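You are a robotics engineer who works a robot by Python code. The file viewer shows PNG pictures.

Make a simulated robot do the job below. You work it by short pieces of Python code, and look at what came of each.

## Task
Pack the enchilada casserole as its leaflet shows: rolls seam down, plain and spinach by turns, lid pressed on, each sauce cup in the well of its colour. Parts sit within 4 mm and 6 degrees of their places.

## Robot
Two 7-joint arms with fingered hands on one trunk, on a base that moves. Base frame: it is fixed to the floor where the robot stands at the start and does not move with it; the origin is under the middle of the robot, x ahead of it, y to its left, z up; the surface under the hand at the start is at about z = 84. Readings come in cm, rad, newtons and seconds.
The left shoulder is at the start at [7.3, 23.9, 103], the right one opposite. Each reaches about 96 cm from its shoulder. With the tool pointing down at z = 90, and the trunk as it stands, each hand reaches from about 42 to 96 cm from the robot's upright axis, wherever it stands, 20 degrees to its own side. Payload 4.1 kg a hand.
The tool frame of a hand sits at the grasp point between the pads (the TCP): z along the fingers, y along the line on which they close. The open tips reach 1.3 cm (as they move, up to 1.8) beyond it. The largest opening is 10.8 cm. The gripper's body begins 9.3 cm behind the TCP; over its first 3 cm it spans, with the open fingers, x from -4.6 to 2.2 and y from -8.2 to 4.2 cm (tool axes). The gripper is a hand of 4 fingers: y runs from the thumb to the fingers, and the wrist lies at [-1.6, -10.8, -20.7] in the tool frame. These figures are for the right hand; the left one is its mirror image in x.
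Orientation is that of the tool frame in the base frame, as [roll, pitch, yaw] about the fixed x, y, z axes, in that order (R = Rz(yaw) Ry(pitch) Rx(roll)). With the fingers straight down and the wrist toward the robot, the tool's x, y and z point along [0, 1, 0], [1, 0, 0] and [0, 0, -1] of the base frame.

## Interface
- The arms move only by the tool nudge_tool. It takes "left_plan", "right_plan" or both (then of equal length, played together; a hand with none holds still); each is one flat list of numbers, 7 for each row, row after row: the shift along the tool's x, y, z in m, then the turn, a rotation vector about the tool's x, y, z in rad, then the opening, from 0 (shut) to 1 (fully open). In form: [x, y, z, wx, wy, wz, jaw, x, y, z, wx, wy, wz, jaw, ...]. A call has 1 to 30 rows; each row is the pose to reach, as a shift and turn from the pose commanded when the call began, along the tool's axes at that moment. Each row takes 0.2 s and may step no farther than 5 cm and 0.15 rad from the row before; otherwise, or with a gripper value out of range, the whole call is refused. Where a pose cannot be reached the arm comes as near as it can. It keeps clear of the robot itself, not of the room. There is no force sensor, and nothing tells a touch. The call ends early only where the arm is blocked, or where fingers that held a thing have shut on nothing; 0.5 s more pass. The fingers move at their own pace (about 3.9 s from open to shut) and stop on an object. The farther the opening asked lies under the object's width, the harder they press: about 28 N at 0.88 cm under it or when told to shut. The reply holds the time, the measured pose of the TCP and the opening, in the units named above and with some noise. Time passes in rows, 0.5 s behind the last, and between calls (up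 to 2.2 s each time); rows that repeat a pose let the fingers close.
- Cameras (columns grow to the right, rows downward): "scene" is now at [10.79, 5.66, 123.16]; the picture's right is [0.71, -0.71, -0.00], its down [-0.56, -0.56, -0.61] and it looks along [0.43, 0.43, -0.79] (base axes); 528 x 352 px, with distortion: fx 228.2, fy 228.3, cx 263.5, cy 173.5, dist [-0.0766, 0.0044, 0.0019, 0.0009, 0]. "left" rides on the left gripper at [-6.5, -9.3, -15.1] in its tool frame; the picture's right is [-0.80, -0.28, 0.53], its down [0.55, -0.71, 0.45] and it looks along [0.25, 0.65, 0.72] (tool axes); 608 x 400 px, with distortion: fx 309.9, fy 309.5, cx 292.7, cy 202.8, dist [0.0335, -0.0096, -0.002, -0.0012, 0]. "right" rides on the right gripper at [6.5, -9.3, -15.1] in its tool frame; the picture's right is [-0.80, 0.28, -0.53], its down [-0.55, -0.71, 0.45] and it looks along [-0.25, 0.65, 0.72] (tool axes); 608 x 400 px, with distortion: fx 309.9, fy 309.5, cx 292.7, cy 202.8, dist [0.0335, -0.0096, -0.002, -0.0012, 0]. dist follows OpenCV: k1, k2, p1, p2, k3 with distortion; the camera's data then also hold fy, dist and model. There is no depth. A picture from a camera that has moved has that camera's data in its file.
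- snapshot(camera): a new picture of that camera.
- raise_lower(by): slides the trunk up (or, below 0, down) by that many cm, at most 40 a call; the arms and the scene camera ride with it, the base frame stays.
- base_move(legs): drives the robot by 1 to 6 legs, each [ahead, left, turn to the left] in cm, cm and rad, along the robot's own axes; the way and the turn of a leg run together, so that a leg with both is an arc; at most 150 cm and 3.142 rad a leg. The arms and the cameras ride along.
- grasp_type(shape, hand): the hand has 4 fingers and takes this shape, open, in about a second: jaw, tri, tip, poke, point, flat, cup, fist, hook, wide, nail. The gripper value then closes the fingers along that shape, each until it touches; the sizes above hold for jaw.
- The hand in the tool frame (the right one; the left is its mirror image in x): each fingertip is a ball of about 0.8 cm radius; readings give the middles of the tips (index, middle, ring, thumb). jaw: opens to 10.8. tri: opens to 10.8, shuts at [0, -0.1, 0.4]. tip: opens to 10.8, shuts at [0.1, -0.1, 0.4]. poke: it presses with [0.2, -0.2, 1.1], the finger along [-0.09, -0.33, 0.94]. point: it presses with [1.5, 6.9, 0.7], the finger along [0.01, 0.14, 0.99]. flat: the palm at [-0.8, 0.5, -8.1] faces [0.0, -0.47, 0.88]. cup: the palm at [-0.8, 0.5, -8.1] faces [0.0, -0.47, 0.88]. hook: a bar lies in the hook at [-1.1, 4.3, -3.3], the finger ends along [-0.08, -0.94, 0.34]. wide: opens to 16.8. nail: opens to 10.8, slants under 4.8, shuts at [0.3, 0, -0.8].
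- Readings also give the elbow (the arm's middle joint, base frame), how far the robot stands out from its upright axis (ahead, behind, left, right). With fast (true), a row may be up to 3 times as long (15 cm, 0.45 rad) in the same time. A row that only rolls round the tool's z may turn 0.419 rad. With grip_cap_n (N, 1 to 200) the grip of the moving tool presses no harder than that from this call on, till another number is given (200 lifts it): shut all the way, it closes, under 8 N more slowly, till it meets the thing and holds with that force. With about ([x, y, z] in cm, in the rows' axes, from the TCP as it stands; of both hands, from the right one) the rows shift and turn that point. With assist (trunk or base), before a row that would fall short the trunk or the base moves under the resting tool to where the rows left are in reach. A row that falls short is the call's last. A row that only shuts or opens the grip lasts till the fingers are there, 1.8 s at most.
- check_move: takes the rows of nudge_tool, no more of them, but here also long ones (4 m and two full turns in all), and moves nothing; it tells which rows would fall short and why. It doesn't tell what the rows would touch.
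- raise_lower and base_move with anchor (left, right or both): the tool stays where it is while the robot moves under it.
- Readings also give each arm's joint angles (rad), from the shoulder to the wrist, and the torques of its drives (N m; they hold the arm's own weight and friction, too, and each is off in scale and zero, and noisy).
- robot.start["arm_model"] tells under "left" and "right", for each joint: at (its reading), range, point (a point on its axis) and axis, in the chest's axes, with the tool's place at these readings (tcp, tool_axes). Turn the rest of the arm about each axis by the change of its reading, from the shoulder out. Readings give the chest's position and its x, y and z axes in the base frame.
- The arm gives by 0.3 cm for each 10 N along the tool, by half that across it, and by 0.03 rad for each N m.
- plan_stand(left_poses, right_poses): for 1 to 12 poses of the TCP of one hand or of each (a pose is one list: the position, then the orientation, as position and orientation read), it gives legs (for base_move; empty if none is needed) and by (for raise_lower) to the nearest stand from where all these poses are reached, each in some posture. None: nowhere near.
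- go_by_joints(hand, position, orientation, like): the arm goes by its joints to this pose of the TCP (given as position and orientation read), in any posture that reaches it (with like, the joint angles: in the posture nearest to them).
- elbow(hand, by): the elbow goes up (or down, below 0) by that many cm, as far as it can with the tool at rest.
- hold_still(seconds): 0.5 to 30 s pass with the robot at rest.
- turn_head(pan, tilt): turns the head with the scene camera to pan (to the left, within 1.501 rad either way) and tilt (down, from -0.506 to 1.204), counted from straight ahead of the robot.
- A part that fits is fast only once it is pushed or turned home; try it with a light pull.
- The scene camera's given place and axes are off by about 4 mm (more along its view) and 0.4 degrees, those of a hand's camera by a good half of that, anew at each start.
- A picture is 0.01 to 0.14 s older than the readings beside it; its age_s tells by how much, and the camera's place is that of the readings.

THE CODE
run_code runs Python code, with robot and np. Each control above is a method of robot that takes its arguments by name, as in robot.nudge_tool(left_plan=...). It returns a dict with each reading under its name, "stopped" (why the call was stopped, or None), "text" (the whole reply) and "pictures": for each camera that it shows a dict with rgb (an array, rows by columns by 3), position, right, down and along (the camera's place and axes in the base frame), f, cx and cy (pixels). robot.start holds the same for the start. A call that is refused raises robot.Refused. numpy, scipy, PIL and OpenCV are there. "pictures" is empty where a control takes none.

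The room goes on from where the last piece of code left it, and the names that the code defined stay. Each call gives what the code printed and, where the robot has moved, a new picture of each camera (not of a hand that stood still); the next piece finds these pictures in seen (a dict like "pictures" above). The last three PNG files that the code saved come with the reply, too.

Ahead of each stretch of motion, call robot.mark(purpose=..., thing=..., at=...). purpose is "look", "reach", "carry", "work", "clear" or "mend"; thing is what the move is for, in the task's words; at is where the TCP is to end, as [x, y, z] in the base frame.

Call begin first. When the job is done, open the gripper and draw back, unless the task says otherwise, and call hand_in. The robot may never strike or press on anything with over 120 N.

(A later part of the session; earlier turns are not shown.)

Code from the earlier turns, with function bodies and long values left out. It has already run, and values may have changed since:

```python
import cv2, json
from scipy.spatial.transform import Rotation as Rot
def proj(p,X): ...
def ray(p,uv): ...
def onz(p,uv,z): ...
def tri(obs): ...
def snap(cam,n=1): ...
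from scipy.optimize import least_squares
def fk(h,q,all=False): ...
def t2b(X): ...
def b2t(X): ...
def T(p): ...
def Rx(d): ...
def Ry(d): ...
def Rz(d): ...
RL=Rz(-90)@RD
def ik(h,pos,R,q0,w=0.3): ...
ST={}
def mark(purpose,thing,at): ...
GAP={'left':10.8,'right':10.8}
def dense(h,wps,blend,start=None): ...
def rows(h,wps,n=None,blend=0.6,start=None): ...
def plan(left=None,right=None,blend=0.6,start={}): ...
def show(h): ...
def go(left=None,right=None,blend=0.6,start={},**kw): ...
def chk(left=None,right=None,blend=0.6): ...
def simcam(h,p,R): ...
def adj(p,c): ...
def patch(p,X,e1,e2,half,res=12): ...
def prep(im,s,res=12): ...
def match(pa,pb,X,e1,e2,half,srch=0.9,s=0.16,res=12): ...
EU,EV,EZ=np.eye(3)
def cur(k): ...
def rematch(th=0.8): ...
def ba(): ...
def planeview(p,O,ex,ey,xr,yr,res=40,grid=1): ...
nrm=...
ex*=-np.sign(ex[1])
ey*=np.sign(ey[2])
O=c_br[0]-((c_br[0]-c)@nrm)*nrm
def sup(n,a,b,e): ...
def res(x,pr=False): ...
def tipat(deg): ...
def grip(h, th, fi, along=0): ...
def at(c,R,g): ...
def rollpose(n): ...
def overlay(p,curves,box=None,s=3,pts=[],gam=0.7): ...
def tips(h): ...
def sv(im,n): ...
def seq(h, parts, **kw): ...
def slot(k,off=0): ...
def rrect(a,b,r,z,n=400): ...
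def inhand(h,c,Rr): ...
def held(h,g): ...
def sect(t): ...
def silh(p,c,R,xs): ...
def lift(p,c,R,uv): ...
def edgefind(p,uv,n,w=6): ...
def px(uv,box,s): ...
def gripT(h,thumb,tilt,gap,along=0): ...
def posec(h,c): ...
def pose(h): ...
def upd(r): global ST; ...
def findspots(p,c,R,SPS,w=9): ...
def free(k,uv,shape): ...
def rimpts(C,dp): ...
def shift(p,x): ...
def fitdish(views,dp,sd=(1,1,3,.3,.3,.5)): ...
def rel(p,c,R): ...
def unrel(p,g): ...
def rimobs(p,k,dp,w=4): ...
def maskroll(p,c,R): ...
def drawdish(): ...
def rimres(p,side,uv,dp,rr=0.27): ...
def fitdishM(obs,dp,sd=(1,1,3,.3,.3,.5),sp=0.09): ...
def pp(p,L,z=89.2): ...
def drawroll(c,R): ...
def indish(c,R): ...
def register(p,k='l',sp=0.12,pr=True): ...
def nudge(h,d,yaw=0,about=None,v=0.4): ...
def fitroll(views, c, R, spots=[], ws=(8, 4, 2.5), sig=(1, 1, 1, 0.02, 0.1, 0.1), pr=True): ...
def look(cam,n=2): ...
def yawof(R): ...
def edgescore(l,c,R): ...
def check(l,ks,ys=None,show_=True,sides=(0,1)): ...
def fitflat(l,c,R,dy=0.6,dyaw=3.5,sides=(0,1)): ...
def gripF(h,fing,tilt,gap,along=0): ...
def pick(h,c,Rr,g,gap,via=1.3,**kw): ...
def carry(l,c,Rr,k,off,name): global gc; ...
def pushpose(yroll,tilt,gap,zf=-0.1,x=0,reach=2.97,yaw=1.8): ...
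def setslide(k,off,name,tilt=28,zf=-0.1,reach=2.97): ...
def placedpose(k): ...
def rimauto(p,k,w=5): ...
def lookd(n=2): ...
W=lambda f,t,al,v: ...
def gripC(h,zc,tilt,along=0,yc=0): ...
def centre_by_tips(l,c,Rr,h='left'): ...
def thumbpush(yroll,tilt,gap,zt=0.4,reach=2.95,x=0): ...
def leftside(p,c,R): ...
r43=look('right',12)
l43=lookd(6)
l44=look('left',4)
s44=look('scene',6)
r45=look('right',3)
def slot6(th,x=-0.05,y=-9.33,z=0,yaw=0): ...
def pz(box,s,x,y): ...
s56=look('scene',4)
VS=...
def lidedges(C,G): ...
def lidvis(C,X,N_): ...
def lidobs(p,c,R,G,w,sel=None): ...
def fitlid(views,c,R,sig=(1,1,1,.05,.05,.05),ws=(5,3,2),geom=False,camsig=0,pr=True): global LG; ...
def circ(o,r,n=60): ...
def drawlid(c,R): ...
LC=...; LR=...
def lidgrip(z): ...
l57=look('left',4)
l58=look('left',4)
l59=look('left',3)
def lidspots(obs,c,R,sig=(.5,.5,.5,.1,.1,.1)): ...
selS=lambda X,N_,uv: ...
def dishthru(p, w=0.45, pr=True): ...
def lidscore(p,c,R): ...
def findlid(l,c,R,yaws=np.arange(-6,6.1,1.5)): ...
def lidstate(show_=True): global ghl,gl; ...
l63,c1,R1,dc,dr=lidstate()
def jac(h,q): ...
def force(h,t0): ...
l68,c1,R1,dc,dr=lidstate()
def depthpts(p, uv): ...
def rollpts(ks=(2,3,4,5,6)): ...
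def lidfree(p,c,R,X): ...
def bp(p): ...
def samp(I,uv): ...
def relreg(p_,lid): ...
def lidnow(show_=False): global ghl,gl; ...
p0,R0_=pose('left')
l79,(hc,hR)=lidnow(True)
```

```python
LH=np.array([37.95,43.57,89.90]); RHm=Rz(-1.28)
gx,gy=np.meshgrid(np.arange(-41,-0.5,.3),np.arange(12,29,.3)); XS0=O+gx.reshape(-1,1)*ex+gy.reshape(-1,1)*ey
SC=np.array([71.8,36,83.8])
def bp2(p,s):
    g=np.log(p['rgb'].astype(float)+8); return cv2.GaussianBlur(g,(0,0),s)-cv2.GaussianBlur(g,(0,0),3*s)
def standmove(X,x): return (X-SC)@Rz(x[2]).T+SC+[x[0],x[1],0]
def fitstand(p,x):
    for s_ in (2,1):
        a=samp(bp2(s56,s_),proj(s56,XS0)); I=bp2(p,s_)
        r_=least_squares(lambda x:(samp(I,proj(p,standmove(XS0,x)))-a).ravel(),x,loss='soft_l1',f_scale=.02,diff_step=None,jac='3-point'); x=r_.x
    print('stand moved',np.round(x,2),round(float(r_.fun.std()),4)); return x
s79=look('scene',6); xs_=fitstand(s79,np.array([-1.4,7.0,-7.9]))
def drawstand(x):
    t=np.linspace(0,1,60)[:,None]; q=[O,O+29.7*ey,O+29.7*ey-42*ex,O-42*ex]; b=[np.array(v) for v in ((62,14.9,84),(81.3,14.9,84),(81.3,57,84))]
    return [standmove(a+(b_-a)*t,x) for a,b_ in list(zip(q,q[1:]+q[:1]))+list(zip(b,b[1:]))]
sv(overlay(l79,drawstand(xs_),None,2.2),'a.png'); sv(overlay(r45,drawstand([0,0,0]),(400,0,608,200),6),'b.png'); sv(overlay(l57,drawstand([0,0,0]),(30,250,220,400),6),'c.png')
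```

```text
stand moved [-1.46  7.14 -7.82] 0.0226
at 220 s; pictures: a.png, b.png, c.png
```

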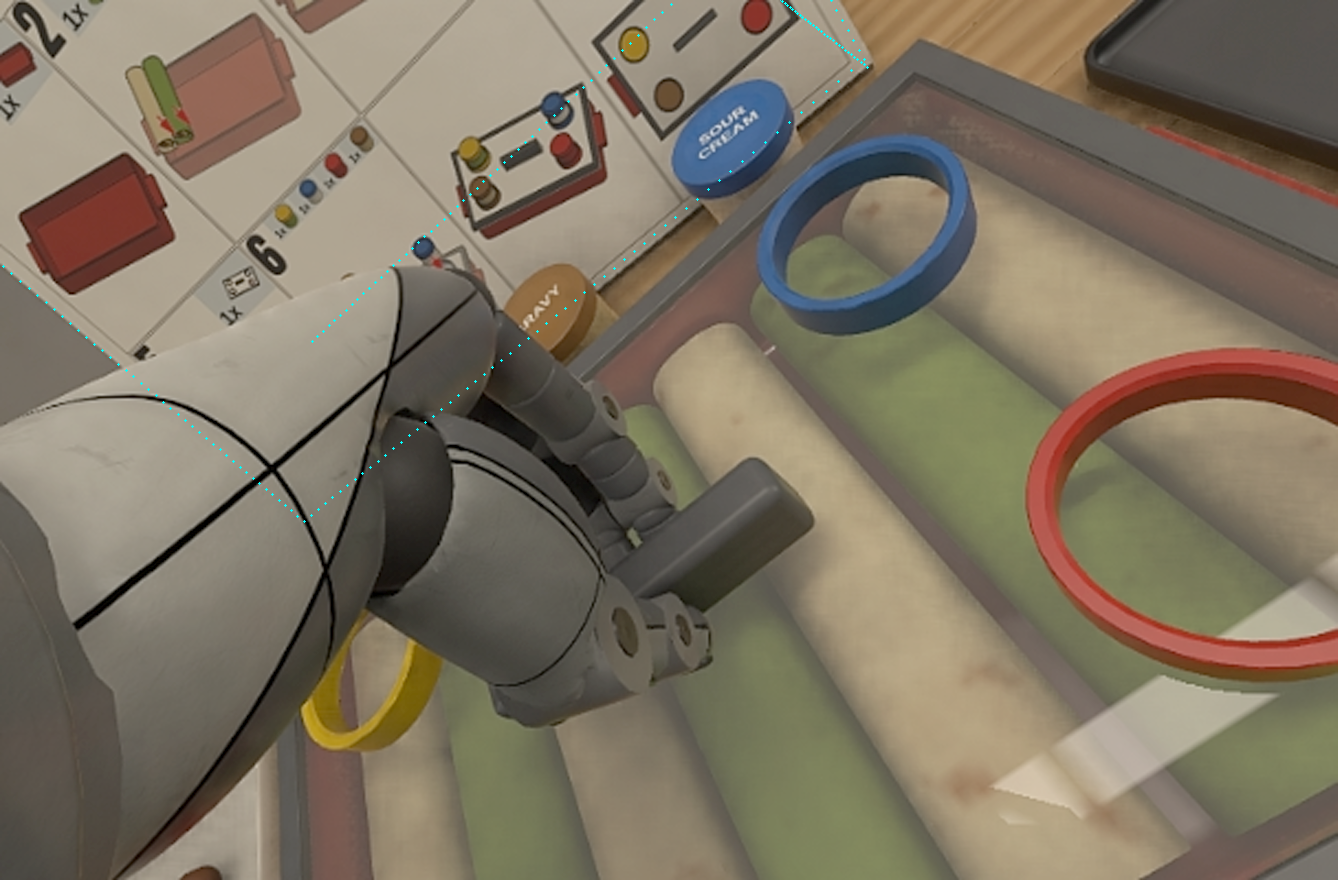

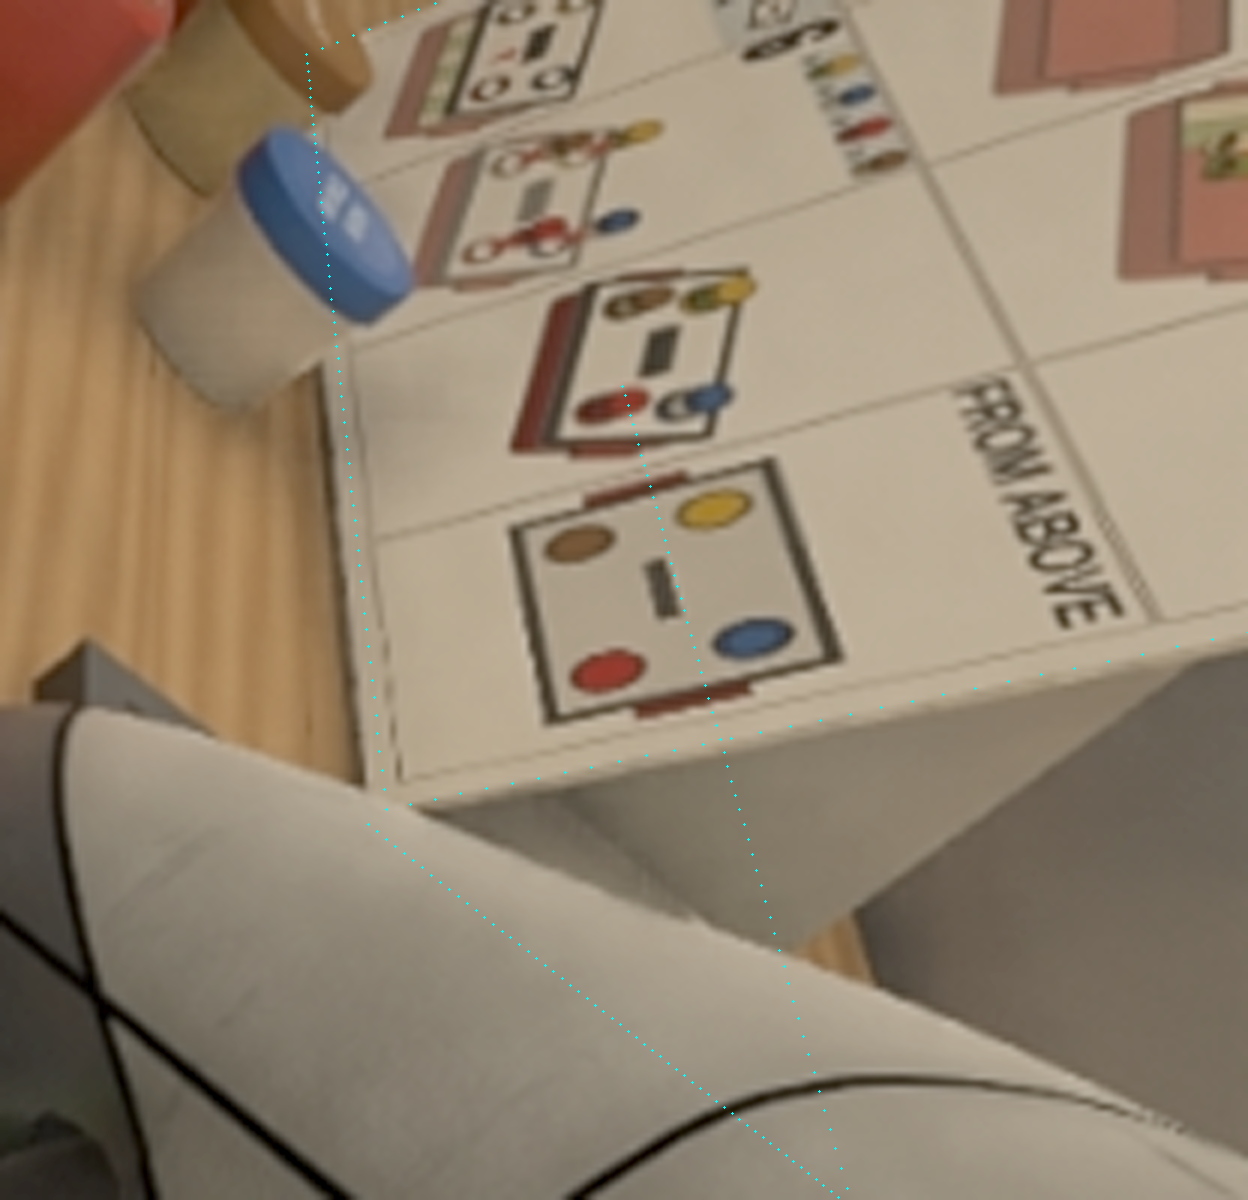

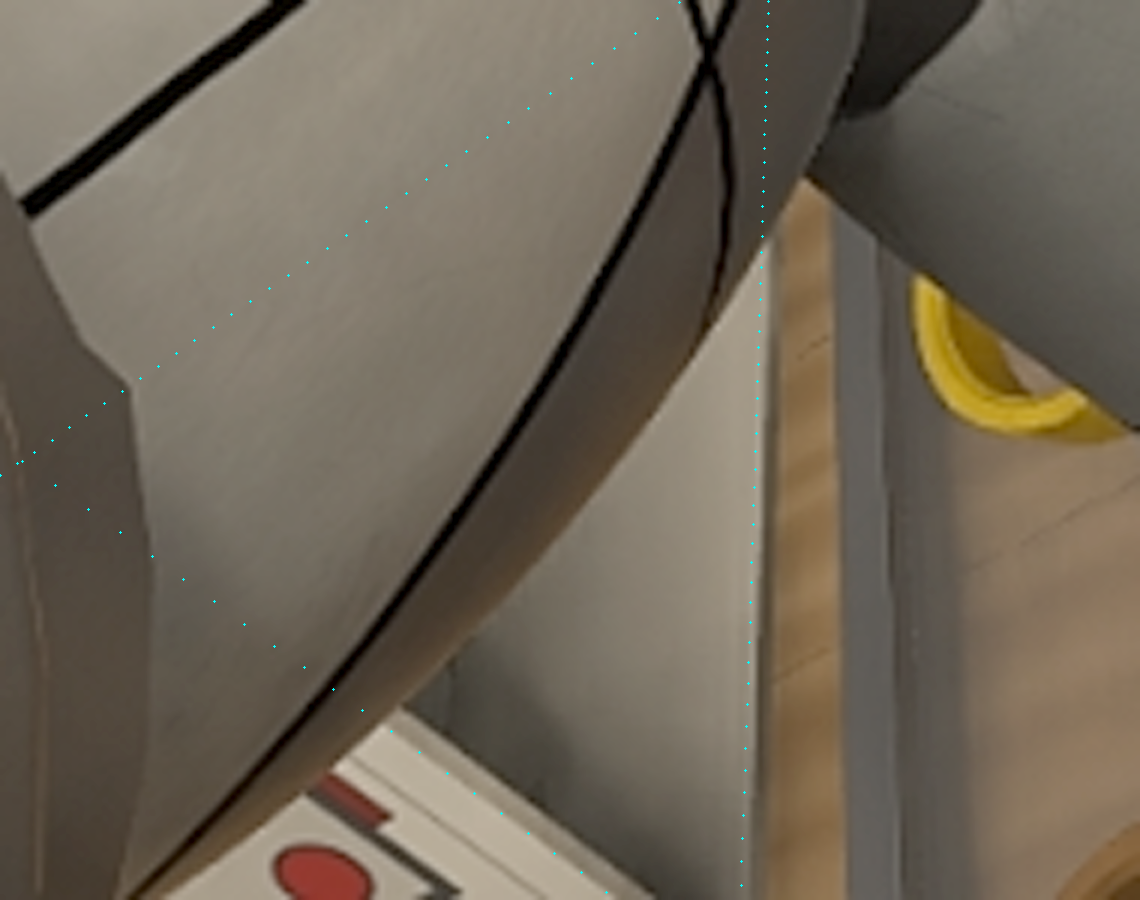

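```python
print(onz(l57,[pz((30,250),6,450,700)],84.1),onz(r45,[pz((400,0),6,640,860)],84.1))
RP0=np.c_[[.5,0,.866],[.866,0,-.5],[0,1,0]]; RP0=Rot.from_matrix(RP0).as_matrix(); PP0=O+13.5*ey+np.array([0,2.0,0])-0.2*nrm
def standgrip(x): return standmove(PP0,x),Rz(x[2])@RP0
pp,Rp=standgrip(xs_); print(pp,PP0)
p0,R0_=pose('left')
RLc=Rz(10)@RL
wl=[(p0+[0,0,3.5],R0_,3.2,2),((43,42,101),RLc,6.8)]
wr=[(pp-14*Rp[:,2]+[-1,0,1],Rp,5.0),(pp-6*Rp[:,2],Rp,5.0,3)]
GAP['left']=3.0; chk(left=wl,right=wr); GAP['left']=0
chk(right=wr+[(pp,Rp,5),(*standgrip([0,0,0]),5),(PP0-[0,5,0],RP0,5)])
```

```text
[[68.53356181 22.713009   84.1       ]] [[74.13776296 23.14448022 84.1       ]]
[64.80816523 24.62797117 96.10486129] [68.8415187  16.90921835 96.10486129]
23 every row is in reach
left fingertips at the last pose, as now bent (base frame): [[23.3, 54.5, 100.2], [24.7, 55.6, 100.2], [26.1, 56.7, 100.5], [22.4, 57.2, 100.2]]
right fingertips at the last pose, as now bent (base frame): [[55.3, 43.7, 94.9], [54.4, 43.4, 93.3], [53.6, 42.8, 91.7], [48.0, 41.6, 97.7]]
27 every row is in reach
right fingertips at the last pose, as now bent (base frame): [[62.2, 39.8, 94.9], [61.4, 39.5, 93.3], [60.6, 38.7, 91.7], [55.2, 36.7, 97.7]]
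at 220 s; pictures: scene
```

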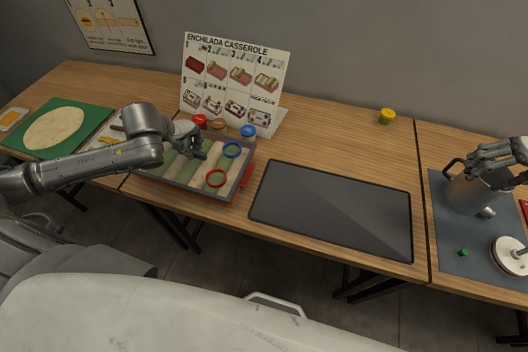

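```python
mark('clear','lid',p0+[0,0,3.5])
seq('left',[2.8])
p0,R0_=pose('left'); wl=[(p0+[0,0,3.5],R0_,3.0,2),((43,42,101),RLc,6.8)]
mark('mend','leaflet stand (put it back)',pp)
go(left=wl,right=wr)
r80=look('right',4); l80=look('left',4); s80=look('scene',6)
sv(overlay(r80,drawstand(xs_)+drawlid(LH,RHm),None,2.4,tips('right')),'a.png'); sv(overlay(l80,drawstand(xs_)+drawlid(LH,RHm),None,2.4,tips('right')),'b.png')
print(np.round((tips('right')-pp)@Rp,2),ST['right_joint torques'])
```

```text
rows 1 []
left [38.56 43.1  91.55] x [0.132 0.99  0.04 ] z [-0.015  0.042 -0.999] gap 3.13 elbow [  1.  65. 113.] q [ 0.13  1.25 -0.52  2.31  0.58 -1.09  0.88]
rows 23 ["left joints allow a turn about the tool's z of: [2.618, -3.142]", "right joints allow a turn about the tool's z of: [1.571, -1.222]"]
left [ 43.05  42.38 100.61] x [ 0.984  0.178 -0.003] z [-0.002 -0.003 -1.   ] gap 6.7 elbow [ 10.  65. 121.] q [ 0.6   1.33 -0.51  1.91  1.92 -1.23 -0.82]
right [64.18 18.71 96.24] x [ 0.494 -0.063  0.867] z [ 0.132  0.991 -0.003] gap 5.03 elbow [ 21. -18.  97.] q [ 0.66  0.12 -0.6   1.35  0.67 -0.52  1.82]
[[ 0.93  3.46 -5.38]
 [-0.93  3.49 -5.34]
 [-2.72  3.52 -5.67]
 [-0.2  -3.18 -5.38]] [21.36, 1.64, 3.41, 7.62, -0.9, 1.17, -0.05]
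at 228 s; pictures: scene, right, left, a.png, b.png
```

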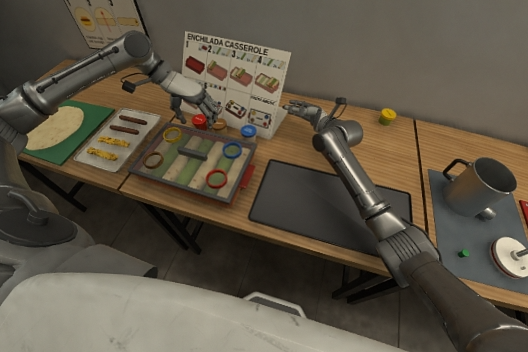

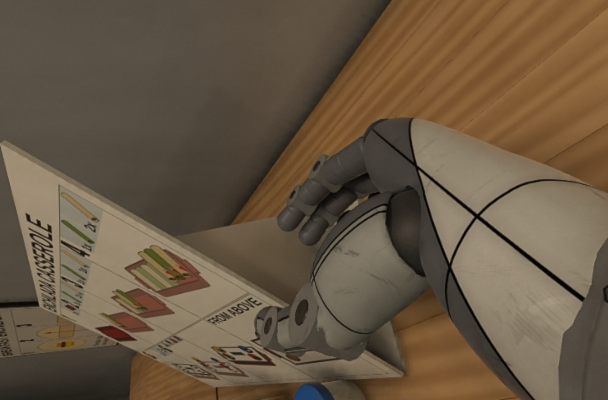

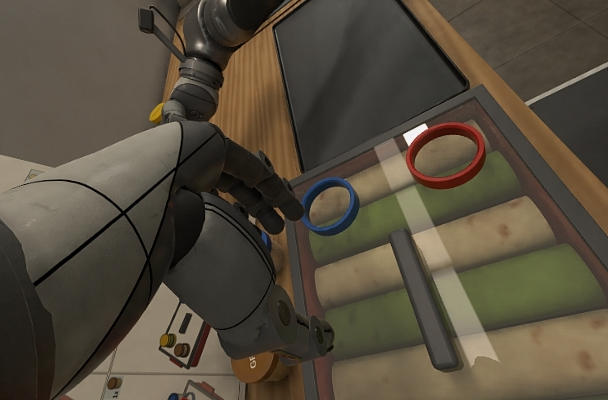

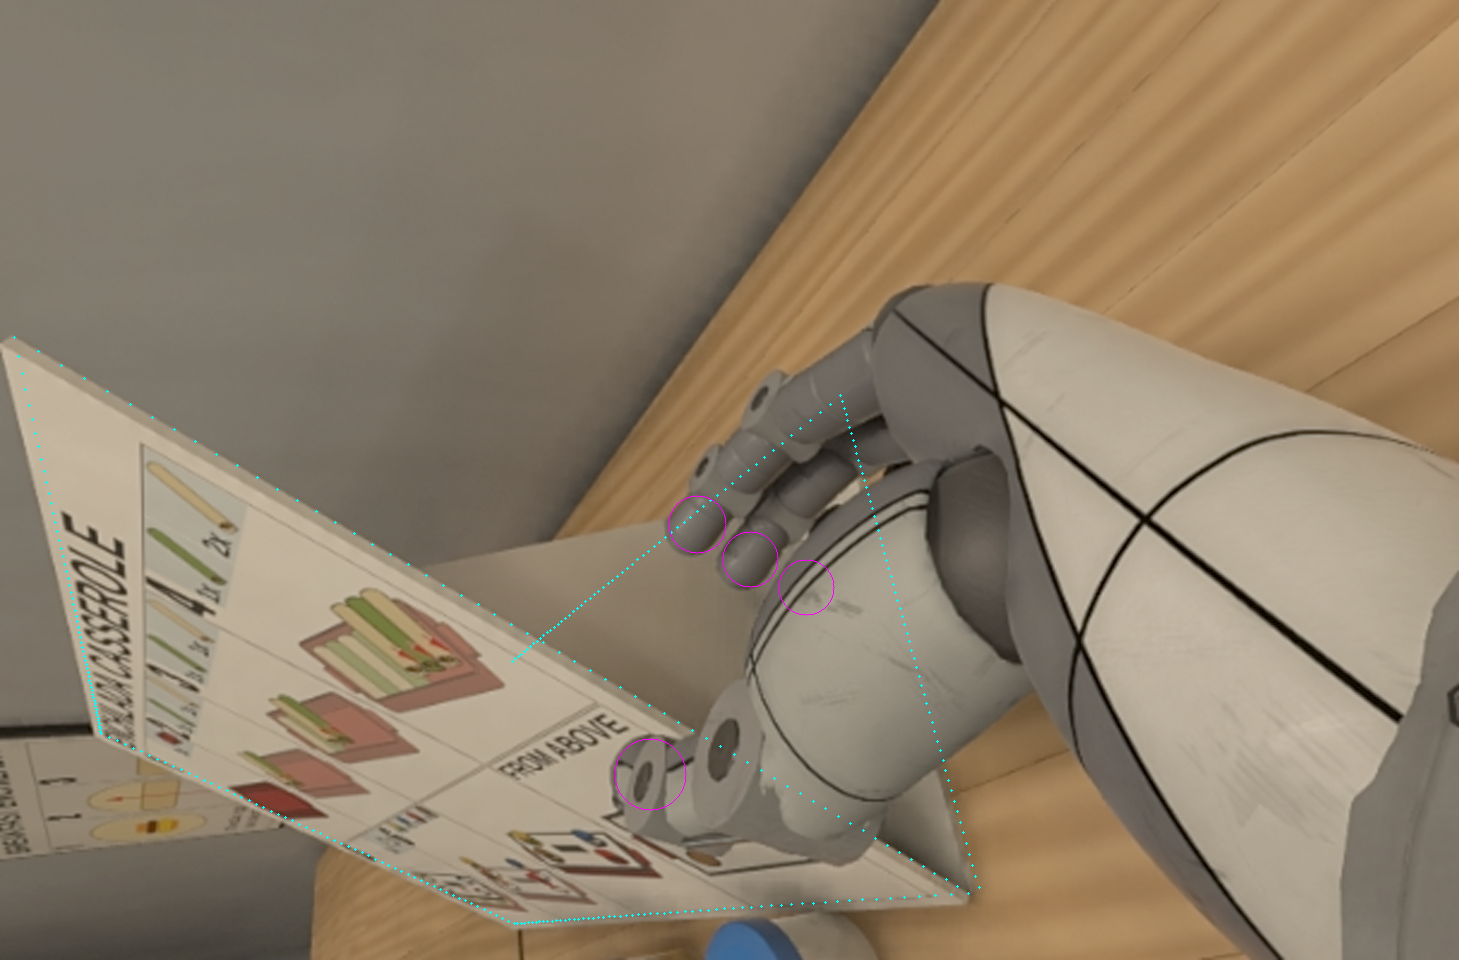

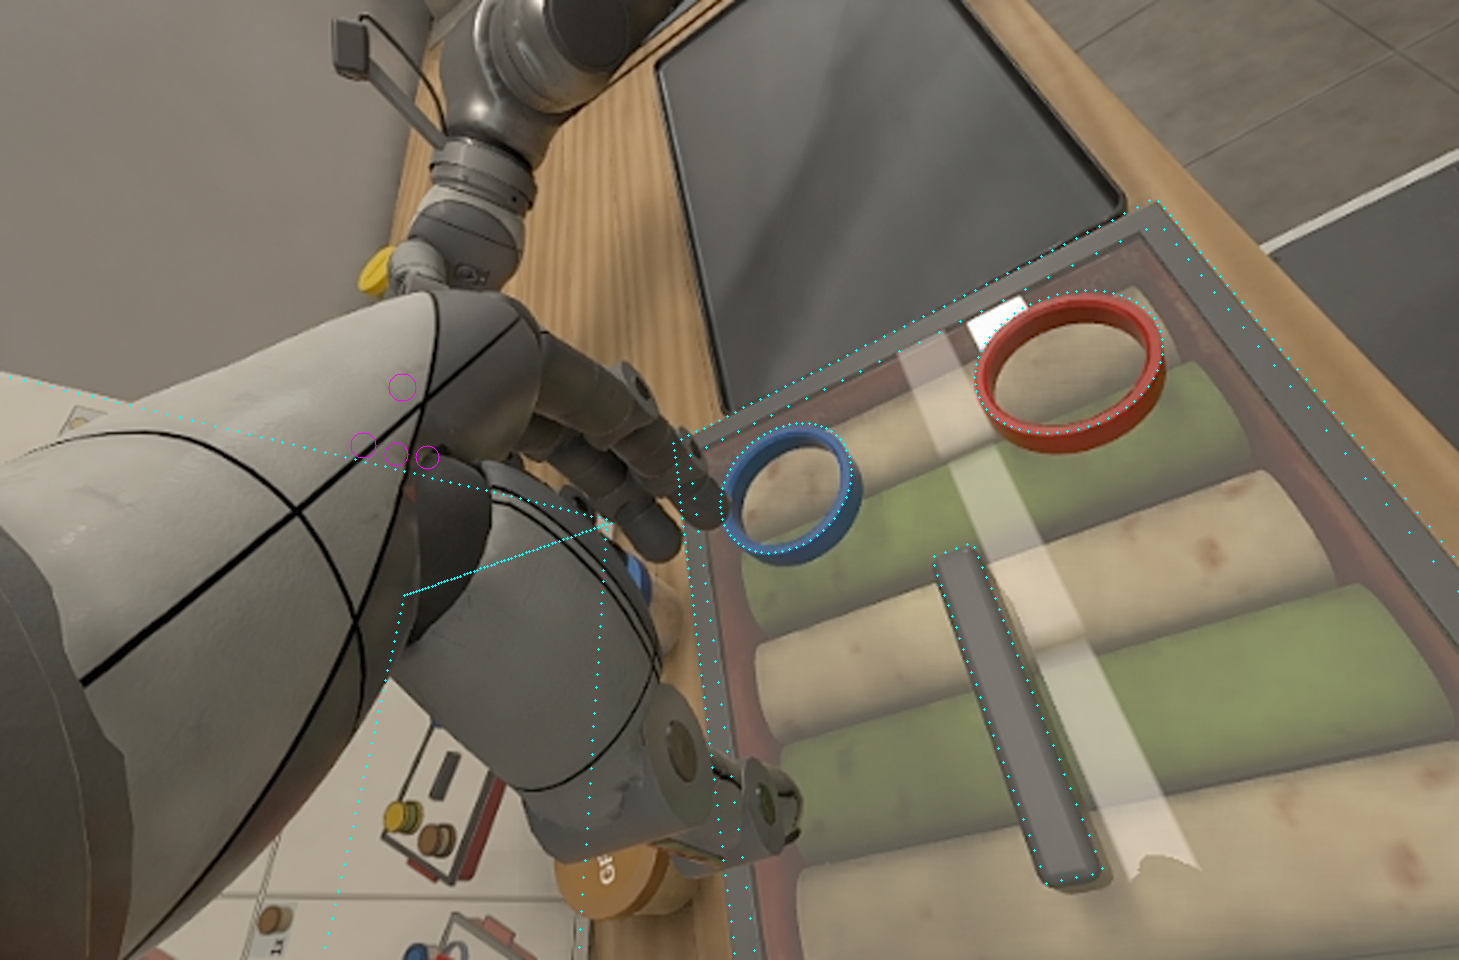

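```python
pq=pp-0.25*Rp[:,1]
mark('mend','leaflet stand (put it back)',pq)
seq('right',[[(pq,Rp,2.6,2)],0],grip_cap_n=16)
r81=look('right',4); s81=look('scene',6); x1=fitstand(s81,xs_)
sv(overlay(r81,drawstand(x1),None,2.4,tips('right')),'a.png')
print(ST['right_fingertips']); force('right',np.array([21.36,1.64,3.41,7.62,-0.9,1.17,-0.05]))
```

```text
rows 7 []
right [64.58 24.43 96.32] x [ 0.496 -0.066  0.866] z [ 0.137  0.991 -0.003] gap 0.0 elbow [ 22. -13.  98.] q [ 0.72  0.   -0.6   1.22  0.57 -0.49  1.86]
stand moved [-1.52  7.17 -7.98] 0.0346
[[1.15, 0.34, 0.31], [-0.95, 0.43, 0.47], [-2.69, 0.5, 0.02], [0.07, -0.93, 0.31]]
force by hand [2.2 3.7 1.3] res [ 0.2  0.2 -0.4  0.  -0.2 -0.2  0.1]
at 232 s; pictures: scene, right, a.png
```

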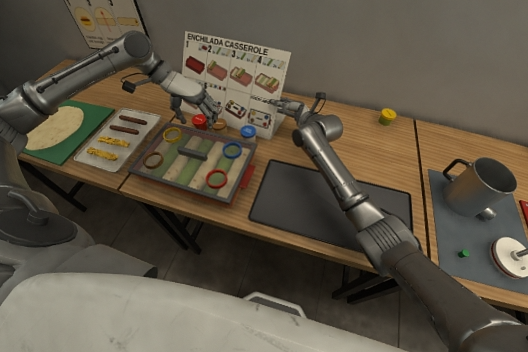

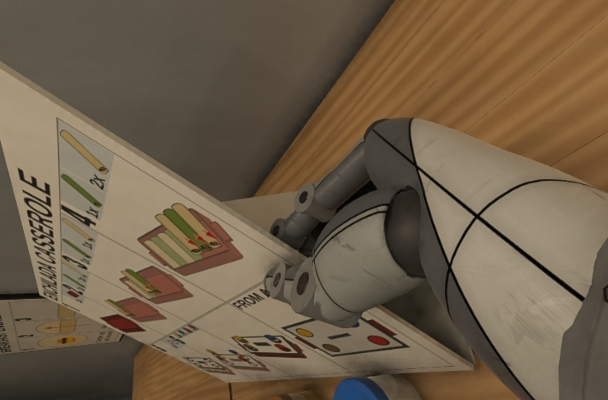

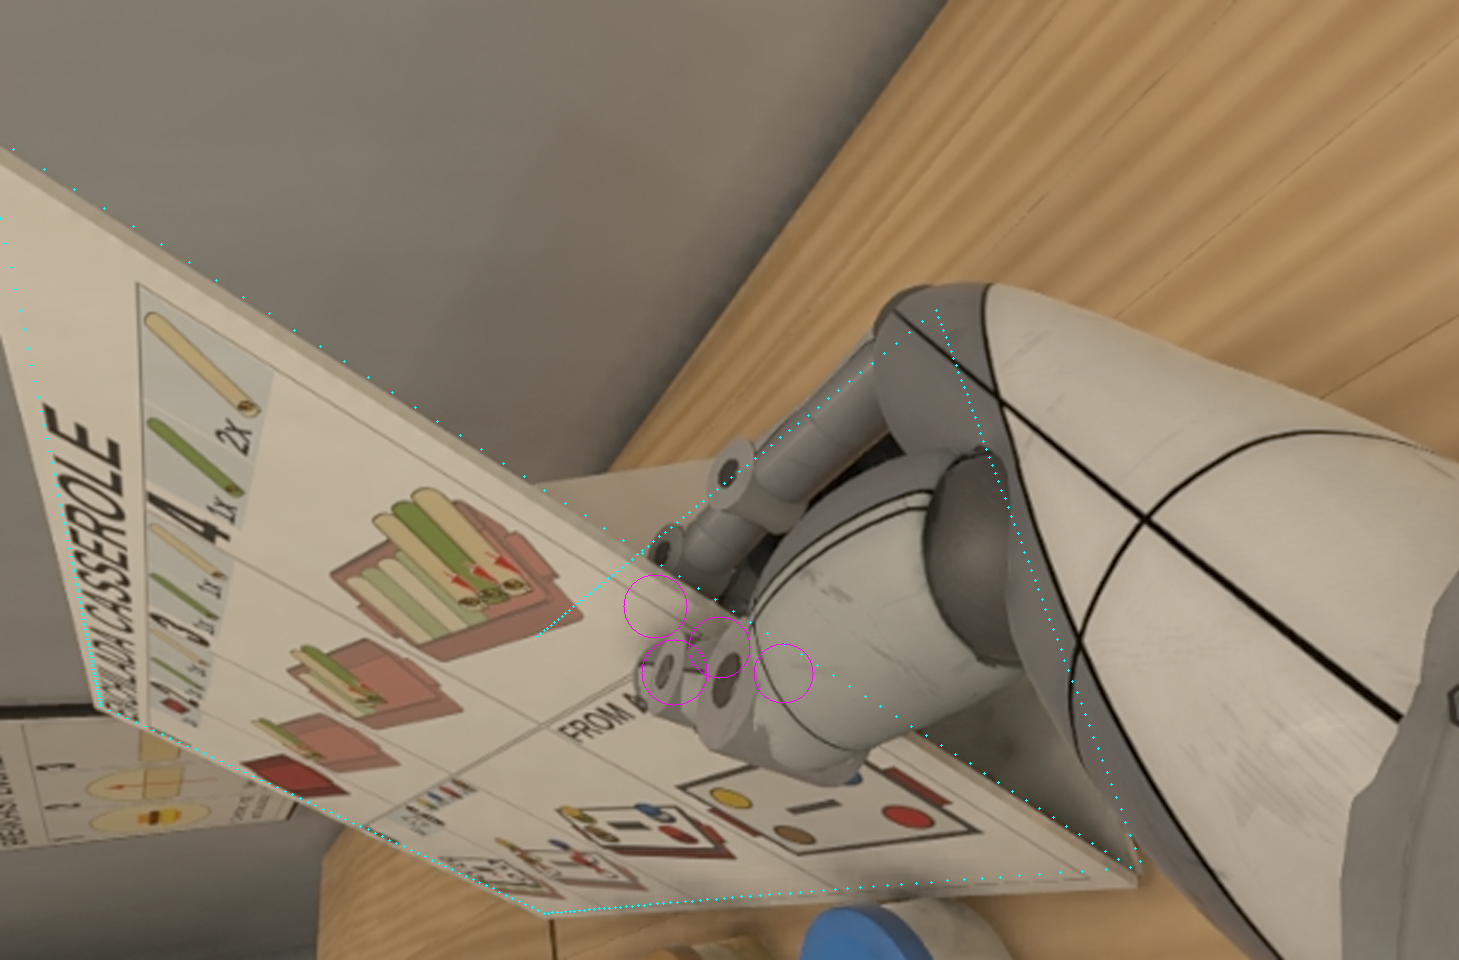

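```python
p0,R0_=pose('right'); pe=p0+(PP0-pp)+[0,0,0.1]
mark('mend','leaflet stand (put it back)',pe)
seq('right',[[(pe,Rz(7.8)@R0_,0,1.0)]],blend=0.7)
r82=look('right',4); s82=look('scene',6)
o_=[fitstand(s82,np.array(x,float)) for x in ([0,0,0],[-1,0.5,2])]; x1=o_[0]
sv(overlay(r82,drawstand([0,0,0]),None,2,tips('right')),'a.png'); sv(overlay(s82,drawstand([0,0,0]),(160,20,350,160),6.5),'b.png')
print(ST['right_fingertips'])
```

```text
rows 11 []
right [68.48 16.92 96.42] x [0.503 0.    0.864] z [ 0.     1.    -0.001] gap 0.0 elbow [ 28. -21. 105.] q [ 0.9   0.26 -0.74  1.11  1.39 -0.44  1.36]
stand moved [-0.1   0.08  0.39] 0.0238
stand moved [-0.1   0.08  0.39] 0.0238
[[1.03, 0.27, 0.51], [-0.95, 0.38, 0.38], [-2.82, 0.48, -0.07], [0.07, -0.93, 0.31]]
at 235 s; pictures: scene, right, a.png, b.png
```

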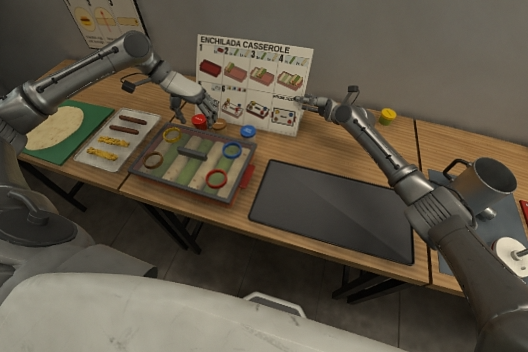

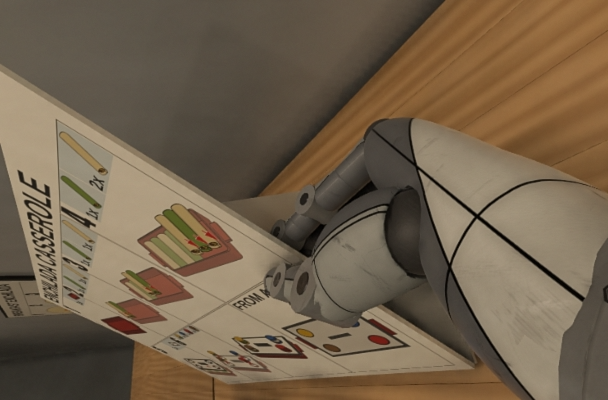

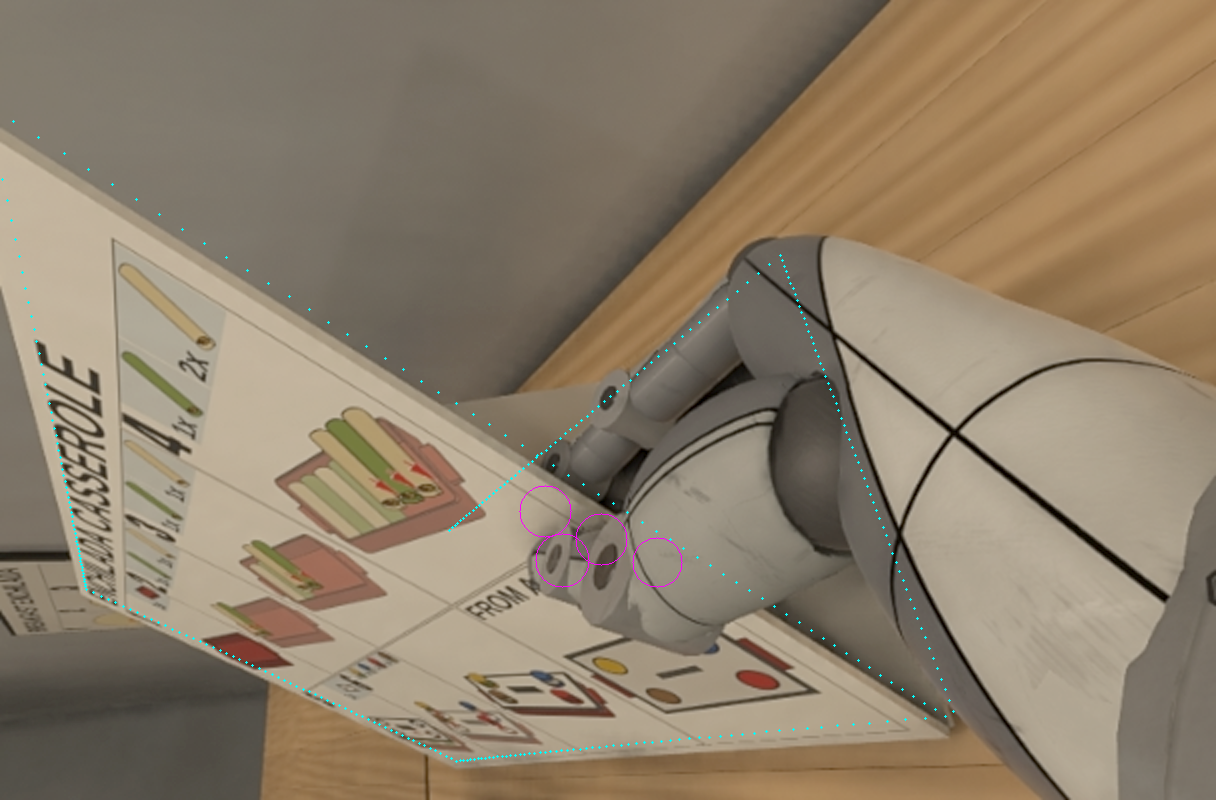

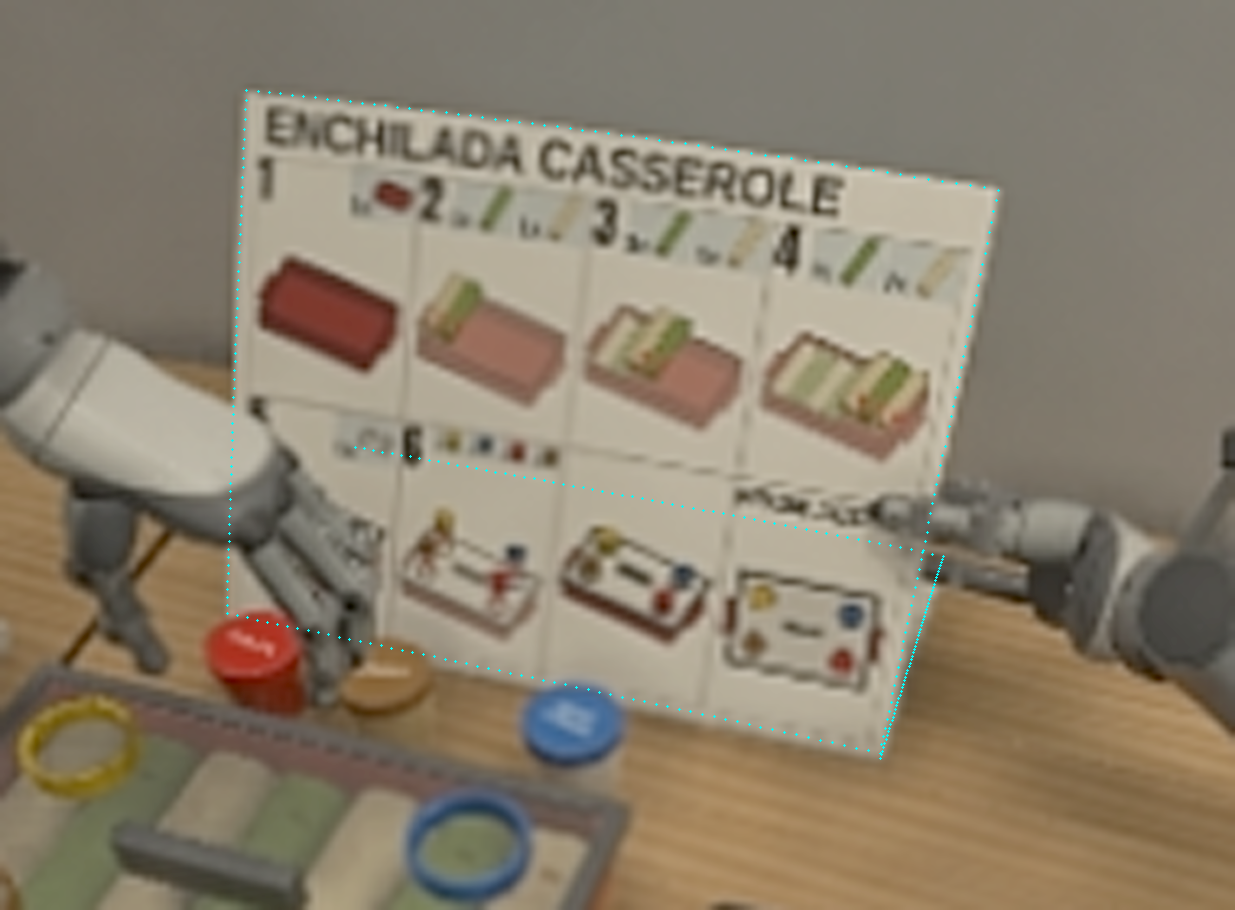

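```python
CG=np.array([2.7,4.55,0.9,2.5,2.2]) # cap R, height, cap height, body R top, body R bottom
def cupedges(C,G):
    rt,H,hl,r1_,r0_=G; a0=np.arctan2(C[1],C[0]); d=np.hypot(C[0],C[1]); P_=[];T_=[];N_=[]
    def lim(r,k,z): return np.arccos(np.clip((r+k*(C[2]-z))/d,-1,1))
    lt=lim(2.7,0,0); lb=lim(2.2,0.07,0)
    for a in np.arange(-18,18)*np.pi/18:
        n=np.array([np.cos(a0+a),np.sin(a0+a),0]); t=[-n[1],n[0],0]
        P_.append(rt*n+[0,0,H if abs(a)>lt else H-hl]);T_.append(t);N_.append('t' if abs(a)>lt else 'l')
        if abs(a)<lb-.1:
            Y=2.2*n+(C-2.2*n)*3.65/C[2]
            if np.hypot(*Y[:2])>3.1: P_.append(r0_*n);T_.append(t);N_.append('b')
    for s_ in (1,-1):
        n=np.array([np.cos(a0+s_*lb),np.sin(a0+s_*lb),0])
        for f_ in (.1,.25,.4,.55):
            Y0=(2.2+.25*f_)*n+[0,0,3.65*f_]; Y=Y0+(C-Y0)*(3.65-Y0[2])/(C[2]-Y0[2])
            if np.hypot(*Y[:2])>3.0: P_.append((r0_+(r1_-r0_)*f_)*n+[0,0,3.65*f_]);T_.append(.07*n+EZ);N_.append('s')
    return np.array(P_),np.array(T_,float),np.array(N_)
def fitcup(views,c,R=np.eye(3),sig=(1,1,.01,.001,.001),ws=(5,2.5,1.5),geom=False,pr=True):
    global CG
    views=[v if isinstance(v,tuple) else (v,'tlbs') for v in views]; c0,R0_=np.array(c,float),R.copy(); x=np.zeros(10); sg=np.r_[sig,[.3 if geom else 1e-4]*5]
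    P_=lambda x:(c0+x[:3],Rot.from_rotvec([x[3],x[4],0]).as_matrix()@R0_,CG+x[5:])
    for w in ws:
        c,R,G=P_(x); ob=[]
        for p,kinds in views:
            C=R.T@(p['position']-c); X,D,N_=cupedges(C,G); uv=proj(p,X@R.T+c); t=proj(p,(X+.05*D)@R.T+c)-uv; t/=np.linalg.norm(t,axis=1)[:,None]+1e-9; n=np.c_[-t[:,1],t[:,0]]
            sc=p['f']/np.linalg.norm(C); e,g=edgefind(p,uv,n,max(1,w*min(1,sc/10))); ok=free(p.get('k'),uv,p['rgb'].shape)&(g>1.5)&np.array([k in kinds for k in N_])
            ob.append((p,C,ok,e[ok],n[ok]))
        def res(x):
            c,R,G=P_(x); return [((proj(p,cupedges(C,G)[0][ok]@R.T+c)-e)*n).sum(1) if ok.any() else np.zeros(0) for p,C,ok,e,n in ob]
        def f(x):
            r_=np.concatenate(res(x))/0.6; return np.r_[x/sg,0.6*np.sign(r_)*np.sqrt(np.log1p(r_**2))]
        x=least_squares(f,x,x_scale=np.minimum(sg,.3),max_nfev=30).x
    c,R,G=P_(x)
    if pr: print('cup',np.round(c,2),'lean',np.round(np.degrees(R[:2,2]),1),[(len(r_),round(float(np.median(abs(r_))),2) if len(r_) else 0) for r_ in res(x)])
    if geom: CG=G; print(np.round(G,2))
    return c,R
def drawcup(c,R=np.eye(3)):
    rt,H,hl,r1_,r0_=CG; return [X@R.T+c for X in (circ([0,0,H],rt,40),circ([0,0,H-hl],rt,40),circ([0,0,0],r0_,40))]
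v57=fitlid([l57,l58,l59,VS['r0'],VS['l0'],l44],LC,LR,sig=[1e-4]*6,camsig=1.5,ws=(4,2,1.5)); vs_=fitlid.ps
CUP={}
CUP['yellow'],_=fitcup(vs_,[81.8,-18.2,83.75],geom=True,ws=(4,2.5,1.5,1.5))
ims=[]
for p_ in (vs_[0],vs_[3],vs_[5]):
    uv=proj(p_,CUP['yellow']+[0,0,2.3])[0].astype(int); ims.append(overlay(p_,drawcup(CUP['yellow']),(uv[0]-45,min(uv[1],355)-45,uv[0]+45,min(uv[1],355)+45),6))
sv(np.hstack(ims),'a.png')
CUP['blue'],_=fitcup([(l68,'tl'),(l63,'tl'),(l79,'tl'),(s82,'tl')],[55.7,31.2,83.75])
CUP['brown'],_=fitcup([(l68,'tl'),(cur('l1'),'tlbs'),(l43,'tl'),(s44,'tl')],[56.02,43.02,83.75])
CUP['red'],_=fitcup([(cur('l1'),'tlbs'),(s82,'tl'),(r43,'t')],[56.04,51.29,83.75])
sv(overlay(cur('l1'),sum([drawcup(CUP[k]) for k in ('red','brown','blue')],[]),(330,40,540,210),6),'b.png'); sv(overlay(l68,sum([drawcup(CUP[k]) for k in ('brown','blue')],[]),(220,20,410,180),6),'c.png')
```

```text
lid [63.64 -6.21 85.07] rpy [ 0.   -0.    2.07] [(87, 0.02), (75, 0.17), (42, 0.26), (70, 0.03), (103, 0.02), (59, 0.25)]
cup [ 81.63 -18.11  83.75] lean [-0. -0.] [(59, 0.07), (46, 0.1), (56, 0.21), (53, 0.03), (37, 0.02), (53, 0.01)]
[2.81 4.51 1.   2.43 2.4 ]
cup [55.84 31.27 83.75] lean [-0. -0.] [(36, 0.28), (36, 0.29), (36, 0.36), (36, 0.01)]
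cup [56.23 43.09 83.75] lean [ 0. -0.] [(21, 0.25), (55, 0.04), (14, 0.12), (36, 0.01)]
cup [56.31 51.21 83.75] lean [ 0. -0.] [(57, 0.01), (36, 0.0), (19, 0.0)]
at 235 s; pictures: a.png, b.png, c.png
```

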